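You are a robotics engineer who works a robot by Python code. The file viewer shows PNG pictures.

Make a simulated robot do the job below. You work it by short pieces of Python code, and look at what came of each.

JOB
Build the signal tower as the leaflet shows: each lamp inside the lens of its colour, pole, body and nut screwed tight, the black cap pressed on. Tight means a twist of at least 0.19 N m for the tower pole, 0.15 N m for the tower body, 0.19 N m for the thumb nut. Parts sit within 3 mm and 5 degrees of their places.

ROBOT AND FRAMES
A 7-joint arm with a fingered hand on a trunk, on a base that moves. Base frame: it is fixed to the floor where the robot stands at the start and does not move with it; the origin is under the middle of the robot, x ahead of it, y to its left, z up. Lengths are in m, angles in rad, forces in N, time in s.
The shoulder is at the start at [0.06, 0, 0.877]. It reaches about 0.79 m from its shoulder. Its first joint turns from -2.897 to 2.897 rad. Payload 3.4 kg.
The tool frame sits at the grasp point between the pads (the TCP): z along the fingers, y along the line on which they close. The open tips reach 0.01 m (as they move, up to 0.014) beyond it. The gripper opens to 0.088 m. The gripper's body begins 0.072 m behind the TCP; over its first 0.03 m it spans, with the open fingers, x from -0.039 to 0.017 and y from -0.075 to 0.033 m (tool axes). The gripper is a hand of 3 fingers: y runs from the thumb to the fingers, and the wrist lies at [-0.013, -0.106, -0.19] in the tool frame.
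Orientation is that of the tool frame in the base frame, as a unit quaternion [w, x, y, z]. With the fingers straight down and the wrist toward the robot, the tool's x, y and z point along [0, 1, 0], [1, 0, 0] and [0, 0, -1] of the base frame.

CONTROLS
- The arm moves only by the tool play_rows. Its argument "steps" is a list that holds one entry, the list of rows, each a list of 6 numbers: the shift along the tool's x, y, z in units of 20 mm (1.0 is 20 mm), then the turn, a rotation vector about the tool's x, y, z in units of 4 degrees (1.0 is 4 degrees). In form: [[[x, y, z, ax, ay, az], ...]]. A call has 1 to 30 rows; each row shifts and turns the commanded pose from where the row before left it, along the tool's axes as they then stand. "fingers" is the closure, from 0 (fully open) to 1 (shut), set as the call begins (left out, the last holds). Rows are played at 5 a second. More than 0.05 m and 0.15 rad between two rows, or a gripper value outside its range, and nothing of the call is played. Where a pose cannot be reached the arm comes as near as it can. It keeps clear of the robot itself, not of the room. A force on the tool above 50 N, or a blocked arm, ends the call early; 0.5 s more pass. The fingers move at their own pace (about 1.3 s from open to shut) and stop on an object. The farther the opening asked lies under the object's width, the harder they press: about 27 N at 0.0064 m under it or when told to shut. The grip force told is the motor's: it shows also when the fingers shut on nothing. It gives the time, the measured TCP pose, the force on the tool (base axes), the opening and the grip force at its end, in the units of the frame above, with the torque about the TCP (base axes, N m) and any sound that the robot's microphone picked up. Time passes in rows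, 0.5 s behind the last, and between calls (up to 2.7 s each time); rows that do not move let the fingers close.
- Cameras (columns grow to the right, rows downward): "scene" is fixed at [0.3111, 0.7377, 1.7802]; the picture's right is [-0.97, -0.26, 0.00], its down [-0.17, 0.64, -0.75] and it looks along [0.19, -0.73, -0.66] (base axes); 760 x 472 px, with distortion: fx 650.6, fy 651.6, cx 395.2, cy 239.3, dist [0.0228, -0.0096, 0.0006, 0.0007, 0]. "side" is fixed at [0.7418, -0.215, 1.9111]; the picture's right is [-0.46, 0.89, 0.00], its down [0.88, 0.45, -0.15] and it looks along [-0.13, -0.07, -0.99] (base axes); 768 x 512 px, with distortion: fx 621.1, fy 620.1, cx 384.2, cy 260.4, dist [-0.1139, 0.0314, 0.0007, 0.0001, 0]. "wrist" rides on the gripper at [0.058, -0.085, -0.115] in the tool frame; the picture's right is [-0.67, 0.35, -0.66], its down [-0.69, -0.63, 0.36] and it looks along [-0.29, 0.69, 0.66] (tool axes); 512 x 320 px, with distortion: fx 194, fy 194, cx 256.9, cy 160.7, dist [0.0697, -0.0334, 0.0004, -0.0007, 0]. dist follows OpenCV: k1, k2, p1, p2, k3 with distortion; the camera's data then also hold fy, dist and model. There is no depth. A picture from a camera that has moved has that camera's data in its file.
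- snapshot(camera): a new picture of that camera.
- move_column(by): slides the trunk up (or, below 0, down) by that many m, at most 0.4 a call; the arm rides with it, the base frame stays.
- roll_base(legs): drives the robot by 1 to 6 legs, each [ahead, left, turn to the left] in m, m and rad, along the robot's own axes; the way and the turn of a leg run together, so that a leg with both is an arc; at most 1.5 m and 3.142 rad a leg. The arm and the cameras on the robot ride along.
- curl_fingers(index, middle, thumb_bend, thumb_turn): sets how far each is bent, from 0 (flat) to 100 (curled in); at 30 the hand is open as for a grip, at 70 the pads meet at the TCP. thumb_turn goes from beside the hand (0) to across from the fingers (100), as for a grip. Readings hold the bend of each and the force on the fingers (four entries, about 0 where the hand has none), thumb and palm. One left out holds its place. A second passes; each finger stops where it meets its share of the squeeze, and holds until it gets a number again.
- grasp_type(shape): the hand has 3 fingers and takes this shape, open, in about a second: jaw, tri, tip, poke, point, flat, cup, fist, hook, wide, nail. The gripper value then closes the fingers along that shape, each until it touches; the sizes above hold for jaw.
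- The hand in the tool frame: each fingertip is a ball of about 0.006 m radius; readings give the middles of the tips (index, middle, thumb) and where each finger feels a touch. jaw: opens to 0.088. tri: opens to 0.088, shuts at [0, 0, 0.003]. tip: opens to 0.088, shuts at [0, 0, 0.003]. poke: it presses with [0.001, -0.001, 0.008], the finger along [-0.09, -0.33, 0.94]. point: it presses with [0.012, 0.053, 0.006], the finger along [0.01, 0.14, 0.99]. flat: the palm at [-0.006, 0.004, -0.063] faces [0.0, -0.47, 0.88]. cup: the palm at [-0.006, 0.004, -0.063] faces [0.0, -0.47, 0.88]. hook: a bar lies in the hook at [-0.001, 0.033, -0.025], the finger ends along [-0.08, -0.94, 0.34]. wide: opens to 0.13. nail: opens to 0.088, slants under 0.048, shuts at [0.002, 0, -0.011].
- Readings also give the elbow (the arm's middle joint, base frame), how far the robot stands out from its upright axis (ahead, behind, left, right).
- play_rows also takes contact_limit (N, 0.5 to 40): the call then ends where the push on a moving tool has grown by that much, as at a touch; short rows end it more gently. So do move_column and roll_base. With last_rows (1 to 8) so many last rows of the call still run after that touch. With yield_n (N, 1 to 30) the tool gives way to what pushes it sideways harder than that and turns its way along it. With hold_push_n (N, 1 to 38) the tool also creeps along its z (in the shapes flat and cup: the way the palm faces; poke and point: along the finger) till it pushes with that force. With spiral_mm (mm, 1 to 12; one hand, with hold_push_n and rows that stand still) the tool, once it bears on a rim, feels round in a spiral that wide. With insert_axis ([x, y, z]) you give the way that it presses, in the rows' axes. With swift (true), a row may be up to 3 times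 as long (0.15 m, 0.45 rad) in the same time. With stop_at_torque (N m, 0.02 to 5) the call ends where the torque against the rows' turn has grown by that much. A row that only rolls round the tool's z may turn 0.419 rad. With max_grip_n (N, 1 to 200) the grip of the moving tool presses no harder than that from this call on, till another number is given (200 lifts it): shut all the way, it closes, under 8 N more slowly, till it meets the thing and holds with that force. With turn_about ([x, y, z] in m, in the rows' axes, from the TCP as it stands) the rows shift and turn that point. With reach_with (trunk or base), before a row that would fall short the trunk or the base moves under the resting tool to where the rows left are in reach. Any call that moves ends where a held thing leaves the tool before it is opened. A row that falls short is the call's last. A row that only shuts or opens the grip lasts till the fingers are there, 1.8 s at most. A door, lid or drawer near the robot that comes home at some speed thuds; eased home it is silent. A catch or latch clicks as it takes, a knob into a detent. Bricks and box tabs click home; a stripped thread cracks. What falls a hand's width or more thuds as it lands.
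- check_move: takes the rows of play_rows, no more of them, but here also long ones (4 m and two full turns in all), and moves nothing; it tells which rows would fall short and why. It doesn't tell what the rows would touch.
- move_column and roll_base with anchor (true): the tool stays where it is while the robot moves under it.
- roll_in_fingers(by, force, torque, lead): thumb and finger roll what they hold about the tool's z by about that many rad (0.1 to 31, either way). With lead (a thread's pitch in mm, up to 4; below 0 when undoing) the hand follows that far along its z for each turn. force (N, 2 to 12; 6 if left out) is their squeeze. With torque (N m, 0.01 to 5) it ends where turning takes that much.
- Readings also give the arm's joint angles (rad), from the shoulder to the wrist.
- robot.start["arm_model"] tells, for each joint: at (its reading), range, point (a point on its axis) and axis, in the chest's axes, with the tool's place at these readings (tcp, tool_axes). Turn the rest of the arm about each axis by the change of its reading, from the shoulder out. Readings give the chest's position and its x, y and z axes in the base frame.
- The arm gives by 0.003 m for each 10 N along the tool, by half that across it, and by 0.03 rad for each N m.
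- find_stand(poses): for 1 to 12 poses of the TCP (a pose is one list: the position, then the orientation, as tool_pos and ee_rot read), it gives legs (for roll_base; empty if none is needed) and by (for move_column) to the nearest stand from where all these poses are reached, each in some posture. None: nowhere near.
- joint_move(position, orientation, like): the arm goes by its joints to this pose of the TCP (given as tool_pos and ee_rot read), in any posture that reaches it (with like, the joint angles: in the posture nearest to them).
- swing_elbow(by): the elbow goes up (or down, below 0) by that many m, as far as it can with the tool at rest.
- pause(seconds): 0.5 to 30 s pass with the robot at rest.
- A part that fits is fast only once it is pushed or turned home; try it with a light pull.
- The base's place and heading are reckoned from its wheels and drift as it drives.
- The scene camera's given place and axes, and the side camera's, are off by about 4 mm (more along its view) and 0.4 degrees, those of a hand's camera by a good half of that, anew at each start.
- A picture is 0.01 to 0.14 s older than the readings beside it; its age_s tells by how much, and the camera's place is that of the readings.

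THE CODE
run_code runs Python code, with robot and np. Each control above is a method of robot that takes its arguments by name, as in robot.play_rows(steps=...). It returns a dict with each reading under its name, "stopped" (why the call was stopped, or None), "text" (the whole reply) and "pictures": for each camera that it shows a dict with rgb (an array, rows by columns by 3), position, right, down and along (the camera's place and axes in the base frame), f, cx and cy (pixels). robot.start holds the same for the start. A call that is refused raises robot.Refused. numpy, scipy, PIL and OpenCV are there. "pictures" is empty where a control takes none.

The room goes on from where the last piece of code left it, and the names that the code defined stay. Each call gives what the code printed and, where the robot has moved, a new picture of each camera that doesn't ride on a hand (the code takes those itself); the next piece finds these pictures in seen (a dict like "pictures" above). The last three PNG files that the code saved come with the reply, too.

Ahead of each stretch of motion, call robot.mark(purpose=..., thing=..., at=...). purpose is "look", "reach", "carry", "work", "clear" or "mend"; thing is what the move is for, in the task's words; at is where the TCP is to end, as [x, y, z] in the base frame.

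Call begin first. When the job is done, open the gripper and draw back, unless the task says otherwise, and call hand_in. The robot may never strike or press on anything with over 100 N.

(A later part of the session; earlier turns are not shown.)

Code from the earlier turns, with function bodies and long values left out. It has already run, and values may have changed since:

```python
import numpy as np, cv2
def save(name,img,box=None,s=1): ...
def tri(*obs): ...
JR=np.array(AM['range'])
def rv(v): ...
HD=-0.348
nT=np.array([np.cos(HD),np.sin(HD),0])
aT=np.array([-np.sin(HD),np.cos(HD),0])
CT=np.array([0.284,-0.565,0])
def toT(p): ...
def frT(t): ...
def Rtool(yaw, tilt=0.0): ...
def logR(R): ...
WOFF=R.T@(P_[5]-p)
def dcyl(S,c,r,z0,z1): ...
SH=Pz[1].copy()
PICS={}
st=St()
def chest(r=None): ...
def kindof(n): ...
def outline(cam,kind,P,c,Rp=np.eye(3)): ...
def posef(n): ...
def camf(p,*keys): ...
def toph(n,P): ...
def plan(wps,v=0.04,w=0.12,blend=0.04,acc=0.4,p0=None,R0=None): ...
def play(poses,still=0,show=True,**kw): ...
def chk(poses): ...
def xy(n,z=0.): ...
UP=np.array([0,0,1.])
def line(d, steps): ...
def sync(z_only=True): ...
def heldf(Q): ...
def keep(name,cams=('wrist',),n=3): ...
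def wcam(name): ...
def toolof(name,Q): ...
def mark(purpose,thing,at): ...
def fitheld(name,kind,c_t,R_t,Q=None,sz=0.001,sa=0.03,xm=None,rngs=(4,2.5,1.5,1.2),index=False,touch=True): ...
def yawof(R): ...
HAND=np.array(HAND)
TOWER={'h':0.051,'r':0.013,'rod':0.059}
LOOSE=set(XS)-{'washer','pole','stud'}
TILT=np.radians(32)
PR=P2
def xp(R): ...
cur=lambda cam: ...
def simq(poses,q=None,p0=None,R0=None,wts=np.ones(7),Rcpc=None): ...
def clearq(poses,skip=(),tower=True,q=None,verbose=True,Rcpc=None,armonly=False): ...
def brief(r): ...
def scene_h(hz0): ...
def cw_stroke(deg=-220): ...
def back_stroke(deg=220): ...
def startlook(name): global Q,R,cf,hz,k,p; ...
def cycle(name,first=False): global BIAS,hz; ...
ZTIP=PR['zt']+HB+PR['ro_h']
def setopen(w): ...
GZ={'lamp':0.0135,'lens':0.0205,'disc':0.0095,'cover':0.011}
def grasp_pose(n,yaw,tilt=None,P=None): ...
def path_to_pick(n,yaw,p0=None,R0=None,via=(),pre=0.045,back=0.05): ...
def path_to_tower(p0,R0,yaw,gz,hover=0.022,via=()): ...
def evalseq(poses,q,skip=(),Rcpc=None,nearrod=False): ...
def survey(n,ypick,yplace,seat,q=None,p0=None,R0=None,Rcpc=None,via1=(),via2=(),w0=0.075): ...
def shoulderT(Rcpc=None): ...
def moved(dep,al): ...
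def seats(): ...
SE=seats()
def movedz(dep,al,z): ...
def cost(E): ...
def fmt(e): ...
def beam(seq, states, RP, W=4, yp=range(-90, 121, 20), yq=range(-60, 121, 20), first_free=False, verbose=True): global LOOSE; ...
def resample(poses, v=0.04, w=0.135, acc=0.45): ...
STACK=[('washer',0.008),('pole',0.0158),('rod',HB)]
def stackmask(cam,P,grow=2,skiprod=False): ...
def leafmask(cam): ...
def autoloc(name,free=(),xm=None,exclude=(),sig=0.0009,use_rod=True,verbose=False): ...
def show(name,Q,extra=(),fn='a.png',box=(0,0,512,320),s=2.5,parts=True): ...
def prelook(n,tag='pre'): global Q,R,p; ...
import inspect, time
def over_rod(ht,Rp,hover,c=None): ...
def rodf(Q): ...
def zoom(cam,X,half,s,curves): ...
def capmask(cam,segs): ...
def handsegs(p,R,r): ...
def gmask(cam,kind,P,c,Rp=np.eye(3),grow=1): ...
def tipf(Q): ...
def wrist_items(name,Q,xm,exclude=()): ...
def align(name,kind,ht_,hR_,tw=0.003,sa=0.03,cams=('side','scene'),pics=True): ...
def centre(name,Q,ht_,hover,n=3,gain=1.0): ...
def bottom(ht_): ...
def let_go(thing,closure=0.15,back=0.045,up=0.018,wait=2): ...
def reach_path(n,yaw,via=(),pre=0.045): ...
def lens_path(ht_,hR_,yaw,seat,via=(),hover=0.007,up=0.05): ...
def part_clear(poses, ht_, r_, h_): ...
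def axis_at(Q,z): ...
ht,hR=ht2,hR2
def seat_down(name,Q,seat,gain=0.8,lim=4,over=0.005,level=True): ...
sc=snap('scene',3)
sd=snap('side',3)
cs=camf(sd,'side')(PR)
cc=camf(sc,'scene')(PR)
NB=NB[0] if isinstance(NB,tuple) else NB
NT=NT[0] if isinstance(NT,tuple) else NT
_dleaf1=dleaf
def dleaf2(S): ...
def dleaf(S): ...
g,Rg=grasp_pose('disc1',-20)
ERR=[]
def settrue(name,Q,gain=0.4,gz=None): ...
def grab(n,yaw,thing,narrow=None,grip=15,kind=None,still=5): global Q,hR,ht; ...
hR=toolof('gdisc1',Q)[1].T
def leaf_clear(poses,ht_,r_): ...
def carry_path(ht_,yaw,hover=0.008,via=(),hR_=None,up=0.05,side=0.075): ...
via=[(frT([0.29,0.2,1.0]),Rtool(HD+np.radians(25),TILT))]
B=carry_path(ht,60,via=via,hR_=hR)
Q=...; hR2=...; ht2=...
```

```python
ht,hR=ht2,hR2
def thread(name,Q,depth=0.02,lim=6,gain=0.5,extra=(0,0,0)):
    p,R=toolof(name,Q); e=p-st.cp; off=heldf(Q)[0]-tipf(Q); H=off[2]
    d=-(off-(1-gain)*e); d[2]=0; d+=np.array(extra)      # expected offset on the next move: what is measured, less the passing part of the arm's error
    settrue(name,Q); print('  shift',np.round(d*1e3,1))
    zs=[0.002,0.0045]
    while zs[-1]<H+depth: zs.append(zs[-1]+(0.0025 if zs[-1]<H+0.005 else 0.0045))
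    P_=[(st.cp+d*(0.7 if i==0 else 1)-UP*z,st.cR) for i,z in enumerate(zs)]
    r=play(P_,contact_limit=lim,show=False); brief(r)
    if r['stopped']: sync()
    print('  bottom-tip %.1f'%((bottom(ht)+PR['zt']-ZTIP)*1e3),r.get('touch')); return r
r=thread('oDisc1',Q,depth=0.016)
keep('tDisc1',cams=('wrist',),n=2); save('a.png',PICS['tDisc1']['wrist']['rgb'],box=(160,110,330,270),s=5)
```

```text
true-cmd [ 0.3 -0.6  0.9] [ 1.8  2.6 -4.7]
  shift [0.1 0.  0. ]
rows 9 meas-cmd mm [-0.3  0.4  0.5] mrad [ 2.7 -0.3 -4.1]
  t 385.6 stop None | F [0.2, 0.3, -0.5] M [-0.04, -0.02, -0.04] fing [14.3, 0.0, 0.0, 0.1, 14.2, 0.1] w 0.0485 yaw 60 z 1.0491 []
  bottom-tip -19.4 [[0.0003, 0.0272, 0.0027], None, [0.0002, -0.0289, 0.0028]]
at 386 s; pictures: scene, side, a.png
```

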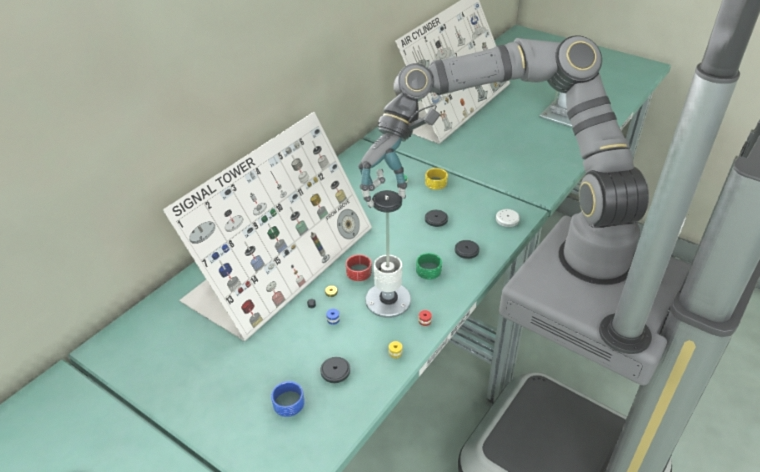

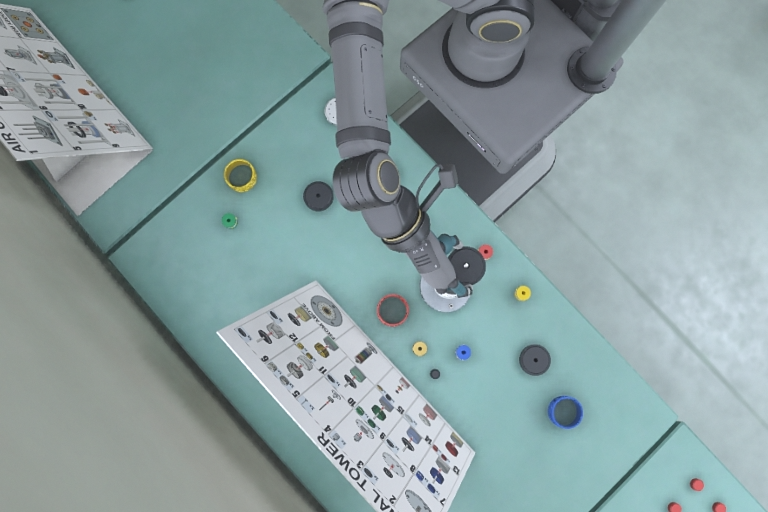

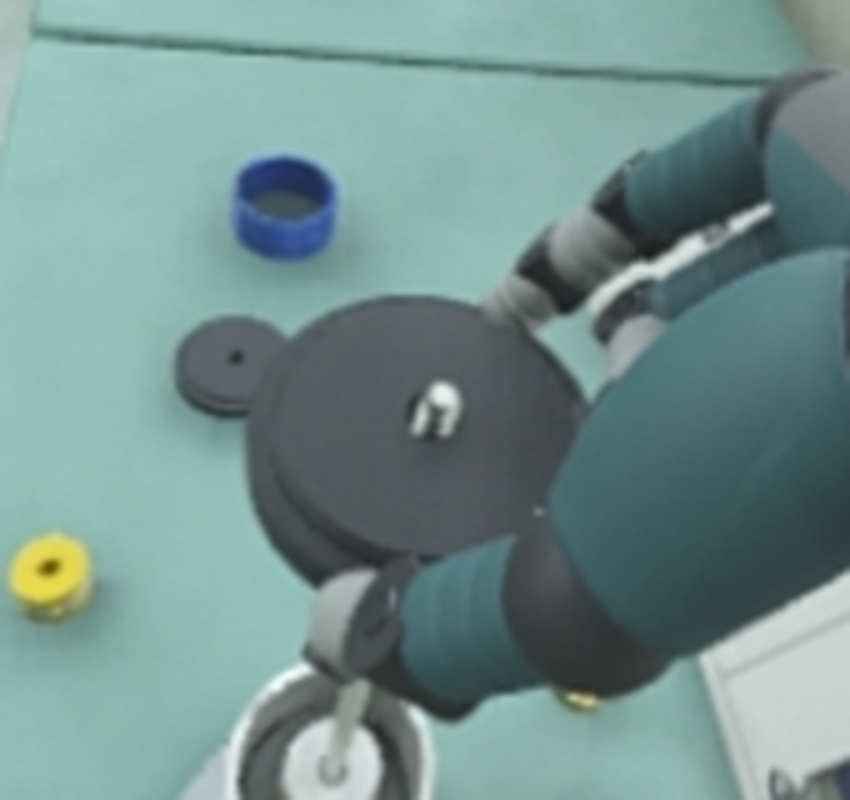

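```python
def slide_down(seat,gap=0.006,lim=4,over=0.005):
    dz=bottom(ht)-seat-gap; a=axis_at(PR,seat)-axis_at(PR,bottom(ht)); a[2]=-dz
    if dz>0.004:
        r=play(plan([(st.cp+a,None)],v=0.022,acc=0.35),show=False); brief(r)
        if r['stopped']: return r
    H=bottom(ht)-seat+over; n=int(np.ceil(H/0.0015))
    r=play(line(-UP,[H/n]*n),contact_limit=lim,show=False); brief(r)
    if r['stopped']: sync()
    print('  bottom %.1f seat %.1f'%(bottom(ht)*1e3,seat*1e3),r.get('touch')); return r
r=slide_down(SE['top0'])
keep('dDisc1',cams=('wrist','side','scene'),n=3); Q,ht2,hR2=align('dDisc1','disc',ht,hR,tw=0.001); print('off seat',np.round((heldf(Q)[0]-axis_at(Q,SE['top0']))*1e3,1))
```

```text
rows 9 meas-cmd mm [ 2.4 -1.6  1.2] mrad [ 3.7  0.7 -1.3]
  t 387.8 stop None | F [-1.2, 0.3, 0.3] M [0.0, 0.01, 0.0] fing [12.9, 0.1, 0.0, 0.0, 13.8, 0.0] w 0.0483 yaw 60 z 0.9001 []
rows 8 meas-cmd mm [ 1.8 -0.7  4.5] mrad [ 3.5  1.5 -3.9]
  t 389.8 stop stopped in row 8: the force on the tool changed by as much as was asked; the commanded pose now lies on the row's line, as far along as the tool got | F [0.3, -1.0, 2.6] M [0.0, 0.05, 0.02] fing [13.9, 0.0, 0.0, 0.0, 14.8, 0.0] w 0.0482 yaw 60 z 0.8924 []
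  bottom 101.3 seat 101.9 [[0.001, 0.0265, 0.0034], None, [0.0006, -0.0295, 0.0025]]
n [55] med px [0.1]
held in tool mm [-1.4 -1.4 10. ] tilt mrad 13 5 {'h_x': 0.26, 'h_y': 0.43, 'h_z': 0.6, 'h_a': 14.2, 'h_b': 15.82}
n [64, 121, 0, 0, 64, 208, 72, 0, 0, 46, 49, 55, 47, 49, 20] med px [0.2, 0.32, None, None, 0.15, 0.2, 0.14, None, None, 0.37, 0.14, 0.1, 0.13, 0.11, 0.07]
held-tip mm [   0.1   -0.1 -174.2] tilt 13 12 tower -1.8 0.1 in tool [-1.3 -1.6  9.7] sd {'h_x': 0.18, 'h_y': 0.23, 'h_a': 10.94, 'h_b': 12.32, 'tw_a': 0.95, 'tw_b': 0.93}
off seat [0.1 0.3 0.9]
at 390 s; pictures: scene, side, a.png
```

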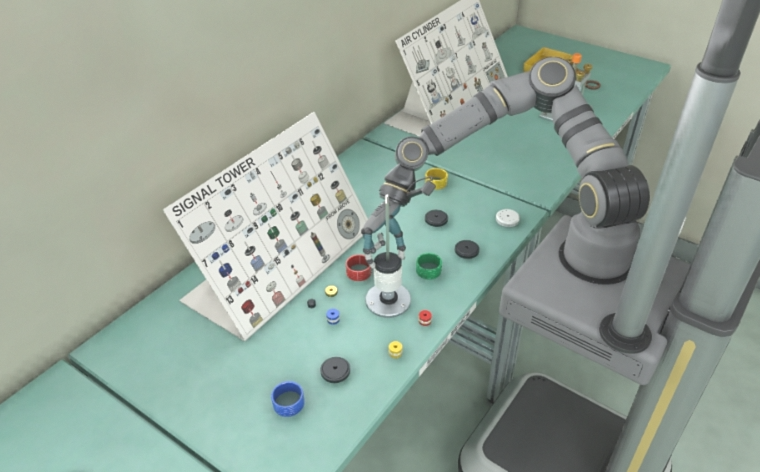

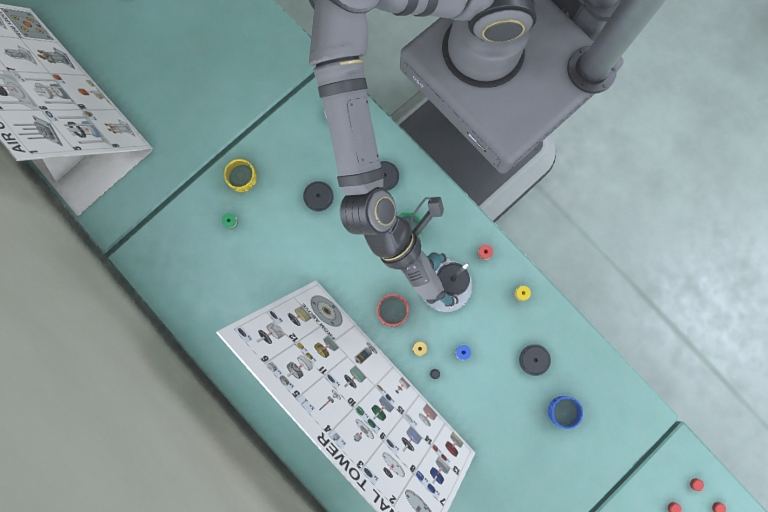

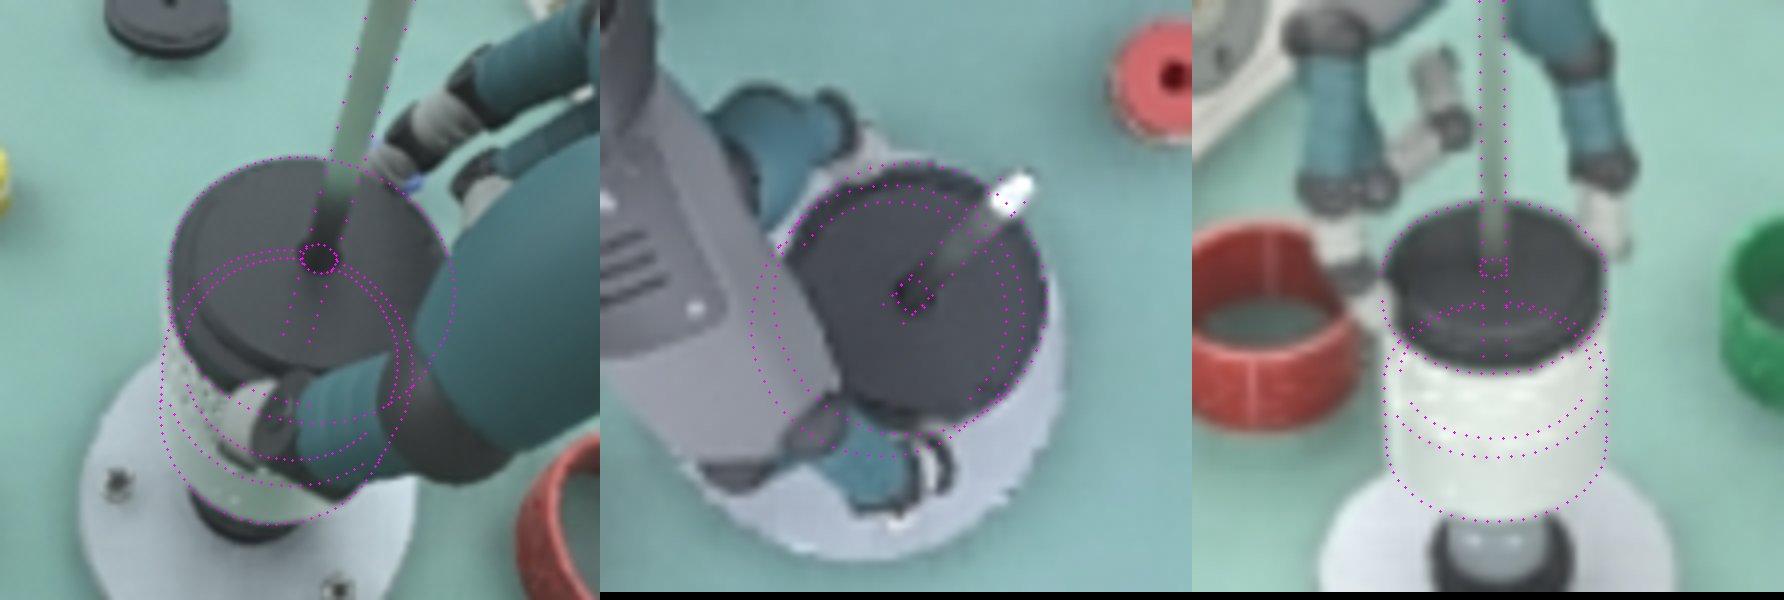

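```python
settrue('dDisc1',Q,gz=0.7)
STACK.append(('disc',0.1022)); TOWER['h']=0.1146
SEQ=[('lampB',SE['lampB']),('lensB',SE['lensB']),('disc4',SE['top1']),('lampG',SE['lampG']),('lensG',SE['lensG']),('disc2',SE['top2']),('lampY',SE['lampY']),('lensY',SE['lensY']),('disc3',SE['top3']),('lampR',SE['lampR']),('lensR',SE['lensR']),('cover',SE['top4'])]
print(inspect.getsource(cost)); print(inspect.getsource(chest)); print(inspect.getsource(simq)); print(HAND.round(3).tolist(), WOFF, SH, JR)
t0=time.time(); q=np.array(st.r['joint angles'])
S=beam(SEQ[:3],[(0,q,st.cp,st.cR,[])],chest(),W=3); print(time.time()-t0)
```

```text
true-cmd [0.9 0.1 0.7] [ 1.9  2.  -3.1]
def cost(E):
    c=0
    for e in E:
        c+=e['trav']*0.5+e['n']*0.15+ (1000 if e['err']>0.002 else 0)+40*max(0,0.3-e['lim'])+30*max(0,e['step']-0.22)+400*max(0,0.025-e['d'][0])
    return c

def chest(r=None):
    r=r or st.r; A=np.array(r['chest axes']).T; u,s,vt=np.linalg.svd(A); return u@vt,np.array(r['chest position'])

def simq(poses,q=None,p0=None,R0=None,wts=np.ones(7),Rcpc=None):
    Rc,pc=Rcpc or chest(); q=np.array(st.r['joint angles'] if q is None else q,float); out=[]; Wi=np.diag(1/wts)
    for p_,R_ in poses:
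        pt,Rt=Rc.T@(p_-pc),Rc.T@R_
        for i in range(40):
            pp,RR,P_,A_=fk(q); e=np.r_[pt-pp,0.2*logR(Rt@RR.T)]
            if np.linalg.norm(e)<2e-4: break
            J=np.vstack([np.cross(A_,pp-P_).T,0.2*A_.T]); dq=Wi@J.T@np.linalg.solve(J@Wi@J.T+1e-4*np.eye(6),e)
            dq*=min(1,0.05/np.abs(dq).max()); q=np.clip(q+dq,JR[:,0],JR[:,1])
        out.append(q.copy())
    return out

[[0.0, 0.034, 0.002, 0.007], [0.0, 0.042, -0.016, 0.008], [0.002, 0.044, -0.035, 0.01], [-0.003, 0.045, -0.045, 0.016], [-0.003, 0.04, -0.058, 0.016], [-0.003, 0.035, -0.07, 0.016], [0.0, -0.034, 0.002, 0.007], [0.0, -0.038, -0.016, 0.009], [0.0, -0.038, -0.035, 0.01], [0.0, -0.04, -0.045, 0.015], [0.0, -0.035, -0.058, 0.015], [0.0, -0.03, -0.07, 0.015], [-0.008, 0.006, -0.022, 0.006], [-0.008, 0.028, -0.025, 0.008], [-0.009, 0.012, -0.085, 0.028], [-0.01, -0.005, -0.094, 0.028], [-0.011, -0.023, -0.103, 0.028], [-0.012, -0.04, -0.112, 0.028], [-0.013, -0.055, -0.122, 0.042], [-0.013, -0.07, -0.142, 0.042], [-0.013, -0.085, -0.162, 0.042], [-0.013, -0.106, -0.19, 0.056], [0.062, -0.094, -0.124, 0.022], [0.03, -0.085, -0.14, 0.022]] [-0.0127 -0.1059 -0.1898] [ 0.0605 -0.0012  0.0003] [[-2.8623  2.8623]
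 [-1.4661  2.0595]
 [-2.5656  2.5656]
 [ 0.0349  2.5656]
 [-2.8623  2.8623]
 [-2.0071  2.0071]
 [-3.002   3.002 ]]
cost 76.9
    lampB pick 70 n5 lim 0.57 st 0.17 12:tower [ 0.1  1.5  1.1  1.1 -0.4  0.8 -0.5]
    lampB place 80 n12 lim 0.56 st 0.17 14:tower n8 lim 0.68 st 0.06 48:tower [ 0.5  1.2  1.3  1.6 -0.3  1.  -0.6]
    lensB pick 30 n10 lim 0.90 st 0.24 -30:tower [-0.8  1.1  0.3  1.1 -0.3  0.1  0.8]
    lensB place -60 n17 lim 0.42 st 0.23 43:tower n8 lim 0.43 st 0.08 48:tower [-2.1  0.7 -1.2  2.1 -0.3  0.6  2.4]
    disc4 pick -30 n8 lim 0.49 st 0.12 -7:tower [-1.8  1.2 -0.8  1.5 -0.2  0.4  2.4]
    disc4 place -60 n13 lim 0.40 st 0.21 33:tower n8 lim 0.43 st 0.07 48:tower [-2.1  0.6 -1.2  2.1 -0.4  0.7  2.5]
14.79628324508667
at 390 s; pictures: none, as the robot has not moved
```

```python
def anchored(q,p,R,RP1,RP0=None,n=12):
    RP0=RP0 or chest()
    for f_ in np.linspace(0,1,n+1)[1:]:
        q=simq([(p,R)],q,Rcpc=(rv(logR(RP1[0]@RP0[0].T)*f_)@RP0[0],RP0[1]+(RP1[1]-RP0[1])*f_))[-1]
    return q
t0=time.time(); RES={}
for dep,al,z in [(-0.28,0.33,1.033),(-0.30,0.42,1.033),(-0.30,0.50,1.033),(-0.24,0.40,1.10)]:
    RP=movedz(dep,al,z); q1=anchored(q,st.cp,st.cR,RP); print((dep,al,z),np.round(q1,2))
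    RES[dep,al,z]=beam(SEQ[:3],[(0,q1,st.cp,st.cR,[])],RP,W=3); print(round(time.time()-t0))
```

```text
(-0.28, 0.33, 1.033) [ 0.76  1.24  1.28  1.46 -0.35  1.03 -0.6 ]
cost 94.7
    lampB pick 50 n5 lim 0.59 st 0.10 -11:tower [ 0.3  1.5  1.1  1.1 -0.4  0.8 -0.5]
    lampB place 20 n12 lim 0.63 st 0.21 -2:tower n8 lim 0.56 st 0.08 48:tower [ 1.   0.8  1.3  2.  -0.2  0.3 -0.1]
    lensB pick 10 n10 lim 0.60 st 0.26 -24:tower [-0.7  0.9  0.1  1.4  0.1 -0.1  0.7]
    lensB place 20 n14 lim 0.80 st 0.21 43:tower n8 lim 0.56 st 0.09 48:tower [ 0.8  0.6  1.   2.   0.6  0.4 -0.8]
    disc4 pick -10 n8 lim 0.45 st 0.18 -12:tower [-0.1  1.   0.8  1.9  0.8 -0.7 -0.3]
    disc4 place -60 n13 lim 0.40 st 0.18 34:tower n8 lim 0.40 st 0.15 48:tower [ 0.4  0.4  1.   2.2  1.6 -1.  -0.3]
11
(-0.3, 0.42, 1.033) [ 0.84  1.29  1.27  1.28 -0.36  1.25 -0.74]
cost 93.8
    lampB pick 50 n5 lim 0.56 st 0.12 -11:tower [ 0.5  1.5  1.2  1.  -0.4  0.9 -0.6]
    lampB place 20 n12 lim 0.59 st 0.16 -2:tower n8 lim 0.69 st 0.07 48:tower [ 1.2  1.   1.3  1.9 -0.3  0.5 -0.2]
    lensB pick 10 n10 lim 0.64 st 0.25 -24:tower [-0.3  0.9  0.3  1.7 -0.  -0.1  0.5]
    lensB place 20 n14 lim 0.72 st 0.22 43:tower n8 lim 0.70 st 0.07 48:tower [ 1.2  0.9  1.2  1.9 -0.1  0.5 -0.4]
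    disc4 pick 10 n8 lim 0.52 st 0.20 -17:tower [ 0.3  0.9  0.7  2.   0.1 -0.3 -0. ]
    disc4 place 20 n13 lim 0.52 st 0.16 25:tower n8 lim 0.70 st 0.06 48:tower [ 1.2  0.8  1.2  1.9 -0.   0.5 -0.4]
22
(-0.3, 0.5, 1.033) [ 0.91  1.33  1.26  1.12 -0.37  1.43 -0.86]
cost 94.6
    lampB pick 50 n5 lim 0.54 st 0.15 -11:tower [ 0.6  1.5  1.2  1.  -0.4  1.1 -0.7]
    lampB place 0 n12 lim 0.58 st 0.17 -8:tower n8 lim 0.56 st 0.07 48:tower [ 1.4  0.9  1.3  2.  -0.2  0.3 -0.1]
    lensB pick 30 n10 lim 0.58 st 0.14 -20:tower [ 0.4  1.1  0.9  1.7 -0.4  0.2 -0. ]
    lensB place 20 n14 lim 0.76 st 0.12 39:tower n8 lim 0.82 st 0.07 48:tower [ 1.3  1.1  1.3  1.7 -0.3  0.7 -0.4]
    disc4 pick 10 n8 lim 0.44 st 0.16 -17:tower [ 0.6  0.9  0.8  2.1 -0.2 -0.2  0. ]
    disc4 place 20 n13 lim 0.45 st 0.15 25:tower n8 lim 0.83 st 0.06 48:tower [ 1.3  1.   1.3  1.7 -0.3  0.7 -0.3]
31
(-0.24, 0.4, 1.1) [ 0.99  1.32  1.2   1.64 -0.41  0.98 -0.76]
cost 79.5
    lampB pick 70 n5 lim 0.41 st 0.12 12:tower [ 0.4  1.6  1.1  1.  -0.5  1.1 -0.9]
    lampB place 80 n12 lim 0.35 st 0.12 14:tower n8 lim 0.41 st 0.05 48:tower [ 0.8  1.4  1.2  1.4 -0.4  1.3 -0.9]
    lensB pick 30 n10 lim 0.71 st 0.20 -30:tower [-0.1  1.2  0.7  1.6 -0.3 -0.1  0.1]
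    lensB place 20 n14 lim 0.49 st 0.19 39:tower n8 lim 0.40 st 0.09 48:tower [ 1.3  1.   1.2  2.2 -0.4  0.3 -0.2]
    disc4 pick 10 n8 lim 0.31 st 0.21 -17:tower [ 0.2  1.1  0.7  2.1  0.  -0.5 -0. ]
    disc4 place 20 n13 lim 0.29 st 0.23 25:tower n8 lim 0.40 st 0.08 48:tower [ 1.3  1.   1.2  2.2 -0.3  0.3 -0.3]
48
at 390 s; pictures: none, as the robot has not moved
```

```python
def Ry(y): return Rtool(HD+np.radians(y),TILT)
def retreat(p0,R0): return p0-xp(R0)*0.045+UP*0.02
def pick_vias(a,y0,e,y1,mode):
    c=xy('stud'); 
    if mode=='dir': return []
    if mode=='top':
        zz=ZTIP+0.045; return [(np.r_[a[:2]-xp(Ry(y0))[:2]*0.01,zz],Ry(y0+(y1-y0)*0.3)),(np.r_[e[:2],zz],Ry(y0+(y1-y0)*0.85))]
    da,de=(a-c)[:2],(e-c)[:2]; t0_,t1_=np.arctan2(da[1],da[0]),np.arctan2(de[1],de[0]); dt=(t1_-t0_)%(2*np.pi)
    if mode=='cw': dt-=2*np.pi
    if abs(dt)<np.radians(50) or abs(dt)>np.radians(300): return None
    n=int(np.ceil(abs(dt)/np.radians(62))); V=[]
    for i in range(1,n):
        f_=i/n; rho=max(0.105,np.linalg.norm(da)+(min(np.linalg.norm(de),0.2)-np.linalg.norm(da))*f_); t_=t0_+dt*f_
        V.append((np.r_[c[:2]+rho*np.array([np.cos(t_),np.sin(t_)]),a[2]+(e[2]-a[2])*f_],Ry(y0+(y1-y0)*min(1,f_*1.15))))
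    return V or None
def reach2(n,y1,mode,a,R0,pre=0.045):
    g,Rg=grasp_pose(n,y1); e=g+UP*(pre+0.03); V=pick_vias(a,yawof(R0),e,y1,mode)
    if V is None: return None
    return plan(V+[(e,Rg),(g+UP*pre,Rg)],v=0.04,w=0.125,blend=0.035,p0=a,R0=R0)
def carry_vias(p0,R0,y2,mode,gz):
    if mode=='dir': return []
    y0=yawof(R0); c=np.r_[xy('stud')[:2],0]; d=p0-c; d[2]=0; L=np.linalg.norm(d)
    return [(c+d*(max(0.11,L*0.75)/L)+UP*(ZTIP-0.02),Ry(y0+(y2-y0)*0.25))]
def beam2(seq,states,RP,W=3,yp=range(-90,111,20),yq=range(-70,111,20),verbose=True,done=()):
    global LOOSE
    L0=set(LOOSE); T0=dict(TOWER)
    try:
        for n,seat in done: LOOSE=LOOSE-{n}; TOWER['h']=max(TOWER['h'],seat+toph(n,PR))
        for si,(n,seat) in enumerate(seq):
            gz=GZ[kindof(n)]; mid=[]
            for c0,q,p0,R0,h in states:
                a=retreat(p0,R0); qa=simq([(a,R0)],q,Rcpc=RP)[-1]
                for y1 in yp:
                    g,Rg=grasp_pose(n,y1); Lw=np.linalg.norm(RP[0].T@(g+Rg@WOFF-RP[1])-SH)
                    if Lw>0.566 or Lw<0.25 or abs(y1-yawof(R0))>150: continue
                    setopen(0.075); Sx=np.c_[HAND[:,:3]@Rg.T+g,HAND[:,3]]
                    if min(dcyl(Sx,xy('stud'),TOWER['r'],0,PR['zt']+TOWER['h']).min(),dcyl(Sx,xy('stud'),0.003,0,ZTIP).min(),dleaf(Sx).min())<0.012: continue
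                    for mode in ('dir','cw','ccw','top'):
                        A=reach2(n,y1,mode,a,R0)
                        if A is None or len(A)>30: continue
                        e1=evalseq(A[1:]+[(g,Rg)],qa,(n,),RP)
                        if e1['err']<0.002: mid.append((c0+cost([e1]),e1['q'],g,Rg,h+[(n,'pick',y1,mode,fmt(e1),np.round(e1['q'],1))]))
                        if mode=='dir' and e1['d'][0]>0.025 and e1['err']<0.002: break
            mid=sorted(mid,key=lambda s:s[0]); m2=[]; cnt={}
            for s_ in mid:
                key=s_[4][-1][2]
                if cnt.get(key,0)<1: m2.append(s_); cnt[key]=1
            out=[]
            for c0,q,g,Rg,h in m2[:W+1]:
                for y2 in yq:
                    if abs(y2-yawof(Rg))>130: continue
                    for mode in ('dir','late'):
                        setopen(0.056); B=path_to_tower(g,Rg,y2,gz,via=carry_vias(g,Rg,y2,mode,gz)); Lw=np.linalg.norm(RP[0].T@(B[-1][0]+0.02*UP+B[-1][1]@WOFF-RP[1])-SH)
                        if len(B)>30 or Lw>0.566: break
                        e2=evalseq(B,q,(n,),RP)
                        if e2['err']>0.002: continue
                        C=plan([(np.r_[B[-1][0][:2],PR['zt']+seat+gz],None)],v=0.04,p0=B[-1][0],R0=B[-1][1]); e3=evalseq(C,e2['q'],(n,),RP,True)
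                        out.append((c0+cost([e2,e3]),e3['q'],C[-1][0],C[-1][1],h+[(n,'place',y2,mode,fmt(e2),fmt(e3),np.round(e3['q'],1))]))
                        if e2['d'][0]>0.022: break
            out=sorted(out,key=lambda s:s[0]); states=[]
            for s_ in out:
                if all(abs(s_[4][-1][2]-t_[4][-1][2])>25 for t_ in states): states.append(s_)
                if len(states)>=W+1: break
            if not states: print('dead at',n); return []
            LOOSE=LOOSE-{n}; TOWER['h']=max(TOWER['h'],seat+toph(n,PR))
    finally:
        LOOSE=L0; TOWER.update(T0)
    if verbose:
        print('cost %.1f'%states[0][0])
        for x in states[0][4]: print('   ',*x)
    return states
t0=time.time(); RES={}
for key in [(-0.28,0.33,1.033),(-0.28,0.45,1.033)]:
    RP=movedz(*key); q1=anchored(q,st.cp,st.cR,RP); print(key,np.round(q1,2))
    RES[key]=beam2(SEQ[:4],[(0,q1,st.cp,st.cR,[])],RP,W=3); print(round(time.time()-t0))
```

```text
(-0.28, 0.33, 1.033) [ 0.76  1.24  1.28  1.46 -0.35  1.03 -0.6 ]
cost 96.0
    lampB pick -70 top n24 lim 0.00 st 0.34 20:nut [-0.4  1.   0.5  1.5 -1.5  1.2  3. ]
    lampB place 30 late n20 lim 0.00 st 0.31 22:tower n7 lim 0.67 st 0.08 48:tower [ 1.   1.   1.3  1.9 -0.4  0.5 -0.1]
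    lensB pick 30 top n21 lim 0.86 st 0.18 39:tower [-0.2  1.2  0.8  1.3 -0.7  0.2  0.6]
    lensB place 30 dir n14 lim 0.85 st 0.13 32:tower n7 lim 0.68 st 0.08 48:tower [ 1.   1.1  1.4  1.9 -0.6  0.5  0. ]
    disc4 pick -30 top n19 lim 0.31 st 0.18 41:tower [ 1.5 -1.1  2.3  1.8  0.2  0.   1.8]
    disc4 place -70 dir n13 lim 0.33 st 0.12 34:tower n6 lim 0.49 st 0.09 48:tower [ 1.4 -0.8  1.8  2.1  0.1  0.5  2. ]
    lampG pick -50 top n23 lim 0.35 st 0.27 27:lensY [ 0.7  1.3  0.6  1.  -1.2  0.3  1.4]
    lampG place 10 dir n16 lim 0.68 st 0.14 37:lensY n6 lim 0.47 st 0.10 48:tower [ 1.1  0.9  1.5  2.1 -0.9  0.3  0.8]
29
(-0.28, 0.45, 1.033) [ 0.96  1.27  1.28  1.36 -0.36  1.26 -0.77]
dead at lampG
58
at 390 s; pictures: none, as the robot has not moved
```

```python
t0=time.time()
for key in [(-0.187,0.212,1.033),(-0.20,0.30,1.033),(-0.22,0.36,1.033)]:
    RP=movedz(*key); q1=anchored(q,st.cp,st.cR,RP); print(key,np.round(q1,2))
    RES[key]=beam2(SEQ[:4],[(0,q1,st.cp,st.cR,[])],RP,W=3,yp=range(-50,111,15),yq=range(-30,101,20)); print(round(time.time()-t0))
```

```text
(-0.187, 0.212, 1.033) [ 0.68  1.08  1.3   1.87 -0.34  0.63 -0.35]
cost 65.6
    lampB pick 85 ccw n7 lim 0.46 st 0.32 29:leaf [-0.2  1.6  1.2  0.6 -0.4  1.2 -0.8]
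    lampB place 70 dir n12 lim 0.49 st 0.17 27:tower n7 lim 0.83 st 0.07 48:tower [ 0.6  1.1  1.3  1.7 -0.3  0.8 -0.5]
    lensB pick 25 top n20 lim 0.73 st 0.20 39:tower [-0.8  1.1  0.2  1.2 -0.8  0.1  1.4]
    lensB place 50 dir n14 lim 0.74 st 0.19 26:tower n7 lim 0.57 st 0.08 48:tower [ 0.8  1.1  1.4  2.  -0.6  0.5  0. ]
    disc4 pick -35 top n19 lim 0.27 st 0.26 37:tower [ 1.3 -1.2  2.3  1.5 -0.1  0.5  2.3]
    disc4 place 10 dir n13 lim 0.28 st 0.21 35:tower n6 lim 0.21 st 0.27 48:tower [ 0.7  0.2  1.3  2.4 -0.8 -0.1  1.3]
    lampG pick -20 dir n12 lim 0.21 st 0.12 17:lensY [ 1.1  1.2  0.9  1.6 -1.2  0.2  0.9]
    lampG place 30 dir n16 lim 0.58 st 0.10 30:lensY n6 lim 0.37 st 0.10 48:tower [ 0.9  0.8  1.5  2.2 -0.9  0.3  0.7]
29
(-0.2, 0.3, 1.033) [ 0.93  1.13  1.34  1.89 -0.34  0.8  -0.5 ]
cost 59.5
    lampB pick 85 ccw n7 lim 0.51 st 0.29 28:leaf [ 0.1  1.5  1.2  0.9 -0.5  1.2 -0.8]
    lampB place 70 dir n12 lim 0.54 st 0.16 27:tower n7 lim 0.69 st 0.07 48:tower [ 0.8  1.2  1.4  1.8 -0.3  1.  -0.6]
    lensB pick 25 top n20 lim 0.76 st 0.20 39:tower [-0.7  0.9  0.2  1.6 -0.6 -0.1  1.1]
    lensB place 70 late n15 lim 0.57 st 0.23 43:tower n7 lim 0.63 st 0.07 48:tower [ 0.9  1.3  1.5  1.8 -0.6  1.1 -0.4]
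    disc4 pick -20 top n20 lim 0.26 st 0.29 38:tower [ 1.2 -1.1  2.2  2.  -0.6 -0.1  2.6]
    disc4 place 50 late n17 lim 0.37 st 0.29 35:tower n6 lim 0.56 st 0.08 48:tower [ 1.1  1.4  1.6  2.  -0.8  0.9  0. ]
    lampG pick -35 dir n14 lim 0.67 st 0.15 24:lensY [ 1.   1.1  0.8  1.5 -1.2  0.1  1.1]
    lampG place 30 dir n16 lim 0.53 st 0.15 36:lensY n6 lim 0.34 st 0.09 48:tower [ 1.2  1.1  1.6  2.2 -0.9  0.5  0.4]
62
(-0.22, 0.36, 1.033) [ 1.02  1.17  1.33  1.79 -0.35  0.95 -0.61]
cost 53.2
    lampB pick 85 ccw n7 lim 0.51 st 0.29 28:leaf [ 0.2  1.6  1.2  0.9 -0.5  1.3 -0.9]
    lampB place 70 dir n12 lim 0.48 st 0.14 27:tower n7 lim 0.55 st 0.07 48:tower [ 0.9  1.2  1.4  1.7 -0.3  1.1 -0.7]
    lensB pick 25 top n20 lim 0.62 st 0.18 39:tower [-0.4  0.9  0.4  1.7 -0.5 -0.2  0.8]
    lensB place 70 late n15 lim 0.44 st 0.22 43:tower n7 lim 0.50 st 0.07 48:tower [ 1.   1.3  1.5  1.7 -0.5  1.2 -0.6]
    disc4 pick 25 top n18 lim 0.44 st 0.21 14:tower [ 0.   0.8  0.6  2.1 -0.4 -0.3  0.5]
    disc4 place 30 late n13 lim 0.42 st 0.23 21:tower n6 lim 0.42 st 0.09 48:tower [ 1.3  1.1  1.5  2.1 -0.6  0.6  0.1]
    lampG pick -35 dir n12 lim 0.60 st 0.13 24:lensY [ 1.1  1.3  0.9  1.2 -0.7  0.3  0.4]
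    lampG place 30 dir n16 lim 0.63 st 0.11 36:lensY n6 lim 0.43 st 0.08 48:tower [ 1.3  1.   1.6  2.1 -0.5  0.6  0. ]
91
at 390 s; pictures: none, as the robot has not moved
```

```python
t0=time.time(); RES2={}
for key in [(-0.187,0.212,1.033),(-0.22,0.36,1.033)]:
    RP=movedz(*key); print(key)
    RES2[key]=beam2(SEQ[4:],RES[key],RP,W=2,yp=range(-50,111,15),yq=range(-10,91,20),done=SEQ[:4]); print(round(time.time()-t0))
```

```text
(-0.187, 0.212, 1.033)
cost 199.6
    lampB pick 85 ccw n7 lim 0.46 st 0.32 29:leaf [-0.2  1.6  1.2  0.6 -0.4  1.2 -0.8]
    lampB place 70 dir n12 lim 0.49 st 0.17 27:tower n7 lim 0.83 st 0.07 48:tower [ 0.6  1.1  1.3  1.7 -0.3  0.8 -0.5]
    lensB pick 25 top n20 lim 0.73 st 0.20 39:tower [-0.8  1.1  0.2  1.2 -0.8  0.1  1.4]
    lensB place 50 dir n14 lim 0.74 st 0.19 26:tower n7 lim 0.57 st 0.08 48:tower [ 0.8  1.1  1.4  2.  -0.6  0.5  0. ]
    disc4 pick -35 top n19 lim 0.27 st 0.26 37:tower [ 1.3 -1.2  2.3  1.5 -0.1  0.5  2.3]
    disc4 place 10 dir n13 lim 0.28 st 0.21 35:tower n6 lim 0.21 st 0.27 48:tower [ 0.7  0.2  1.3  2.4 -0.8 -0.1  1.3]
    lampG pick -20 dir n12 lim 0.21 st 0.12 17:lensY [ 1.1  1.2  0.9  1.6 -1.2  0.2  0.9]
    lampG place 30 dir n16 lim 0.58 st 0.10 30:lensY n6 lim 0.37 st 0.10 48:tower [ 0.9  0.8  1.5  2.2 -0.9  0.3  0.7]
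    lensG pick 40 dir n6 lim 0.29 st 0.14 28:tower [ 1.2  1.4  1.3  2.2 -1.1  0.5  0.1]
    lensG place 50 dir n12 lim 0.30 st 0.13 42:tower n6 lim 0.59 st 0.08 48:tower [ 0.8  1.2  1.6  2.  -0.8  0.7  0.2]
    disc2 pick 40 dir n10 lim 0.42 st 0.12 41:tower [ 1.4  1.6  1.4  1.7 -0.9  1.  -0.5]
    disc2 place 50 dir n14 lim 0.45 st 0.09 35:tower n5 lim 0.60 st 0.08 48:tower [ 0.8  1.1  1.6  2.  -0.7  0.7  0.2]
    lampY pick 40 top n16 lim 0.33 st 0.25 14:tower [-0.2  0.7  0.6  2.2 -0.6 -0.3  0.6]
    lampY place 30 late n12 lim 0.33 st 0.28 13:tower n5 lim 0.41 st 0.10 50:tower [ 1.   0.8  1.6  2.2 -0.7  0.4  0.6]
    lensY pick -5 dir n13 lim 0.43 st 0.12 62:tower [ 1.5  1.5  1.3  1.6 -0.9  0.5  0. ]
    lensY place 50 dir n17 lim 0.62 st 0.10 43:tower n5 lim 0.63 st 0.08 51:tower [ 0.8  1.1  1.6  1.9 -0.6  0.7  0.2]
    disc3 pick 55 cw n9 lim 0.39 st 0.13 37:tower [ 1.5  1.5  1.3  2.1 -0.9  0.9 -0.5]
    disc3 place 30 dir n13 lim 0.31 st 0.12 35:tower n4 lim 0.43 st 0.09 54:tower [ 1.   0.7  1.7  2.1 -0.5  0.4  0.5]
    lampR pick -50 top n18 lim 0.00 st 0.40 33:tower [ 1.  -0.8  2.2  2.3 -0.5  0.4  3. ]
    lampR place 30 late n18 lim 0.02 st 0.46 38:tower n4 lim 0.46 st 0.10 61:tower [-2.  -0.4 -1.5  2.1  0.3  0.4 -0.1]
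    lensR pick 25 dir n7 lim 0.25 st 0.24 20:leaf [-2.6 -1.  -2.2  1.8 -0.   0.1 -0.4]
    lensR place 50 dir n12 lim 0.26 st 0.14 27:leaf n4 lim 0.56 st 0.07 63:tower [-2.3 -0.6 -1.7  1.9  0.2  0.7 -0.4]
    cover pick 70 cw n13 lim 0.32 st 0.13 33:tower [-1.7 -1.1 -2.2  1.8 -0.3  1.3 -1.4]
    cover place 70 dir n16 lim 0.30 st 0.18 36:tower n3 lim 0.31 st 0.07 71:tower [-2.5 -0.7 -1.9  1.6  0.1  1.1 -0.6]
33
(-0.22, 0.36, 1.033)
dead at lampR
50
at 390 s; pictures: none, as the robot has not moved
```

```python
t0=time.time(); RPA=chest()
S1=beam2(SEQ[:1],[(0,q,st.cp,st.cR,[])],RPA,W=3,yp=range(70,101,5),yq=range(10,91,20))
RES3={}
for key in [(-0.27,0.34,1.033),(-0.25,0.38,1.10)]:
    RP=movedz(*key); print(key)
    S0=[(c0,anchored(q_,p_,R_,RP,RPA),p_,R_,h) for c0,q_,p_,R_,h in S1]
    RES3[key]=beam2(SEQ[1:],S0,RP,W=2,yp=range(-50,111,15),yq=range(-10,91,20),done=SEQ[:1]); print(round(time.time()-t0))
```

```text
cost 10.1
    lampB pick 80 ccw n7 lim 0.49 st 0.29 27:tower [-0.1  1.6  1.2  0.8 -0.4  1.1 -0.7]
    lampB place 70 late n12 lim 0.53 st 0.19 29:tower n7 lim 0.82 st 0.07 48:tower [ 0.6  1.1  1.3  1.8 -0.3  0.8 -0.5]
(-0.27, 0.34, 1.033)
dead at lampR
29
(-0.25, 0.38, 1.1)
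dead at lampR
65
at 390 s; pictures: none, as the robot has not moved
```

```python
def options(n,RP,h,ys=range(-90,181,15),w=0.055,tilt=None):
    setopen(w)
    for y in ys:
        g,Rg=grasp_pose(n,y,tilt); Sx=np.c_[HAND[:,:3]@Rg.T+g,HAND[:,3]]; Lw=np.linalg.norm(RP[0].T@(g+Rg@WOFF-RP[1])-SH)
        dt=np.minimum(dcyl(Sx,xy('stud'),0.028,0,PR['zt']+h),dcyl(Sx,xy('stud'),0.003,0,ZTIP))
        print(n,y,'Lw %.3f'%Lw,'tower %d (s%d)'%(dt.min()*1e3,dt.argmin()),'leaf %d'%(dleaf(Sx).min()*1e3))
options('lampR',movedz(-0.27,0.34,1.033),0.215,ys=range(-90,121,15))
```

```text
lampR -90 Lw 0.330 tower 65 (s0) leaf 255
lampR -75 Lw 0.292 tower 56 (s0) leaf 246
lampR -60 Lw 0.256 tower 47 (s0) leaf 238
lampR -45 Lw 0.228 tower 38 (s0) leaf 231
lampR -30 Lw 0.213 tower 31 (s0) leaf 222
lampR -15 Lw 0.215 tower 22 (s1) leaf 213
lampR 0 Lw 0.232 tower 10 (s3) leaf 204
lampR 15 Lw 0.262 tower 0 (s3) leaf 199
lampR 30 Lw 0.298 tower -3 (s3) leaf 197
lampR 45 Lw 0.337 tower -4 (s5) leaf 198
lampR 60 Lw 0.375 tower -13 (s14) leaf 194
lampR 75 Lw 0.411 tower -17 (s14) leaf 181
lampR 90 Lw 0.442 tower -21 (s16) leaf 154
lampR 105 Lw 0.469 tower -40 (s18) leaf 134
lampR 120 Lw 0.489 tower -42 (s18) leaf 122
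at 390 s; pictures: none, as the robot has not moved
```

```python
t0=time.time()
SEQA=[('lampB',SE['lampB']),('lensB',SE['lensB']),('disc3',SE['top1']),('lampG',SE['lampG']),('lensG',SE['lensG']),('disc2',SE['top2']),('lampY',SE['lampY']),('lensY',SE['lensY'])]
SA=beam2(SEQA[1:],S1,RPA,W=3,yp=range(-35,86,10),yq=range(10,91,15),done=SEQA[:1]); print(round(time.time()-t0))
```

```text
cost 86.4
    lampB pick 80 ccw n7 lim 0.49 st 0.29 27:tower [-0.1  1.6  1.2  0.8 -0.4  1.1 -0.7]
    lampB place 70 late n12 lim 0.53 st 0.19 29:tower n7 lim 0.82 st 0.07 48:tower [ 0.6  1.1  1.3  1.8 -0.3  0.8 -0.5]
    lensB pick 25 top n20 lim 0.77 st 0.20 39:tower [-0.9  1.1  0.2  1.2 -0.8  0.1  1.4]
    lensB place 40 dir n14 lim 0.69 st 0.20 30:tower n7 lim 0.44 st 0.10 48:tower [ 0.8  0.9  1.4  2.1 -0.6  0.3  0.2]
    disc3 pick 55 dir n8 lim 0.37 st 0.15 27:tower [ 1.5  1.5  1.2  2.1 -0.8  0.9 -0.6]
    disc3 place 40 dir n13 lim 0.34 st 0.13 35:tower n6 lim 0.45 st 0.10 48:tower [ 0.8  0.9  1.4  2.1 -0.5  0.4  0.2]
    lampG pick -35 dir n13 lim 0.48 st 0.16 24:lensY [ 0.7  0.9  0.4  1.7 -0.2 -0.2  0.5]
    lampG place 40 dir n16 lim 0.57 st 0.20 36:lensY n6 lim 0.46 st 0.09 48:tower [ 0.9  0.8  1.4  2.1 -0.4  0.4  0.1]
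    lensG pick 45 dir n6 lim 0.34 st 0.14 23:tower [ 1.1  1.2  1.2  2.2 -0.6  0.4 -0.4]
    lensG place 55 dir n12 lim 0.35 st 0.14 40:tower n6 lim 0.64 st 0.08 48:tower [ 0.8  1.   1.5  1.9 -0.4  0.6 -0.1]
    disc2 pick 35 dir n10 lim 0.65 st 0.13 39:tower [ 1.3  1.4  1.2  1.8 -0.5  0.8 -0.6]
    disc2 place 55 dir n14 lim 0.65 st 0.10 35:tower n5 lim 0.65 st 0.09 48:tower [ 0.8  1.   1.5  1.9 -0.3  0.7 -0.2]
    lampY pick 35 top n16 lim 0.29 st 0.23 22:tower [-0.1  0.8  0.7  2.2 -0.1 -0.4  0.2]
    lampY place 55 late n12 lim 0.29 st 0.23 19:tower n5 lim 0.67 st 0.08 50:tower [ 0.8  0.9  1.5  1.9 -0.3  0.7 -0.1]
    lensY pick 5 dir n13 lim 0.68 st 0.14 50:tower [ 1.3  1.4  1.1  1.5 -0.4  0.6 -0.4]
    lensY place 70 dir n17 lim 0.66 st 0.12 43:tower n5 lim 0.83 st 0.07 51:tower [ 0.7  1.   1.5  1.7 -0.3  1.  -0.4]
33
at 390 s; pictures: none, as the robot has not moved
```

```python
SEQC=[('disc4',SE['top3']),('lampR',SE['lampR']),('lensR',SE['lensR']),('cover',SE['top4'])]
t0=time.time(); RESC={}
for key in [(-0.36,0.45,1.033),(-0.34,0.53,1.10),(-0.38,0.55,1.033)]:
    RP=movedz(*key); print(key)
    S0=[(0,anchored(q_,p_,R_,RP,RPA),p_,R_,[]) for c0,q_,p_,R_,h in SA]
    RESC[key]=beam2(SEQC,S0,RP,W=2,yp=range(-75,61,15),yq=range(-50,71,20),done=SEQA); print(round(time.time()-t0))
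```

```text
(-0.36, 0.45, 1.033)
cost 51.0
    disc4 pick 15 top n17 lim 0.80 st 0.13 36:tower [ 0.4  1.1  0.8  1.7 -0.4  0.   0.2]
    disc4 place -30 dir n13 lim 0.65 st 0.14 35:tower n4 lim 0.60 st 0.10 54:tower [ 0.7  0.2  0.7  2.  -0.1  0.2  0.7]
    lampR pick -75 top n14 lim 0.23 st 0.19 51:tower [ 1.7 -1.   2.1  2.3  0.7  0.   1.5]
    lampR place -10 late n16 lim 0.18 st 0.21 38:tower n4 lim 0.76 st 0.09 61:tower [ 0.5  0.3  0.4  1.8  0.8  0.5 -0.4]
    lensR pick 15 ccw n8 lim 0.68 st 0.20 19:leaf [ 0.4  1.3  0.3  0.7  0.6  0.9 -0.8]
    lensR place -10 late n12 lim 0.71 st 0.22 21:tower n4 lim 0.77 st 0.10 63:tower [ 0.4  0.2  0.2  1.8  0.8  0.5 -0.4]
    cover pick -30 dir n12 lim 0.77 st 0.13 61:tower [ 1.   1.   0.1  1.3  1.2  0.7 -1.2]
    cover place 10 dir n16 lim 0.84 st 0.09 36:tower n3 lim 1.02 st 0.08 71:tower [ 0.4  0.4  0.2  1.5  0.8  0.9 -0.6]
13
(-0.34, 0.53, 1.1)
dead at lensR
25
(-0.38, 0.55, 1.033)
dead at lensR
44
at 390 s; pictures: none, as the robot has not moved
```

```python
r=let_go('black disc',back=0.045,up=0.02)
def reach3(n,y1,mode,v=0.04,w=0.125,pre=0.045):
    g,Rg=grasp_pose(n,y1); e=g+UP*(pre+0.03); V=pick_vias(st.cp,yawof(st.cR),e,y1,mode)
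    return plan(V+[(e,Rg),(g+UP*pre,Rg)],v=v,w=w,blend=0.035)
keep('c_disc1',cams=('wrist','side','scene'),n=3)
setopen(0.06); g,Rg=grasp_pose('lampB',80); A=reach3('lampB',80,'ccw',v=0.026); qs=clearq(A+[(g,Rg)],skip=('lampB',))
if r['stopped'] is None and chk(A):
    mark('reach','blue lamp',g); r=play(A,show=False,fingers=0.33); brief(r); print(r['joint angles']); print(prelook('lampB'))
```

```text
rows 6 meas-cmd mm [ 1.1 -1.1 -1.7] mrad [ 2.8  0.7 -2.8]
  t 392.3 stop None | F [-0.4, -0.1, 0.3] M [-0.01, 0.01, 0.01] fing [0.0, 0.1, 0.1, 0.0, 0.0, 0.0] w 0.0764 yaw 60 z 0.9112 []
n 10 err 0 lim 0.50(j2) step 0.20 q [-0.06  1.56  1.18  0.83 -0.42  1.08 -0.71] sw -69 | tower 24(r0,s6), cap 32(r9,s12), nut 34(r9,s7), trod 35(r8,s22)
every row is in reach
rows 9 meas-cmd mm [ 0.8 -0.6 -1.3] mrad [ 3.8 -1.8  1.6]
  t 394.5 stop None | F [0.1, 0.1, -0.6] M [0.01, 0.0, 0.0] fing [0.0, 0.0, 0.0, 0.0, 0.0, 0.1] w 0.063 yaw 80 z 0.8387 []
[-0.035, 1.463, 1.178, 0.888, -0.379, 1.112, -0.663]
  fit {'nut': (29, 0.15)}
  lampB shift mm [0. 0. 0.]
False
at 394 s; pictures: scene, side, a.png
```

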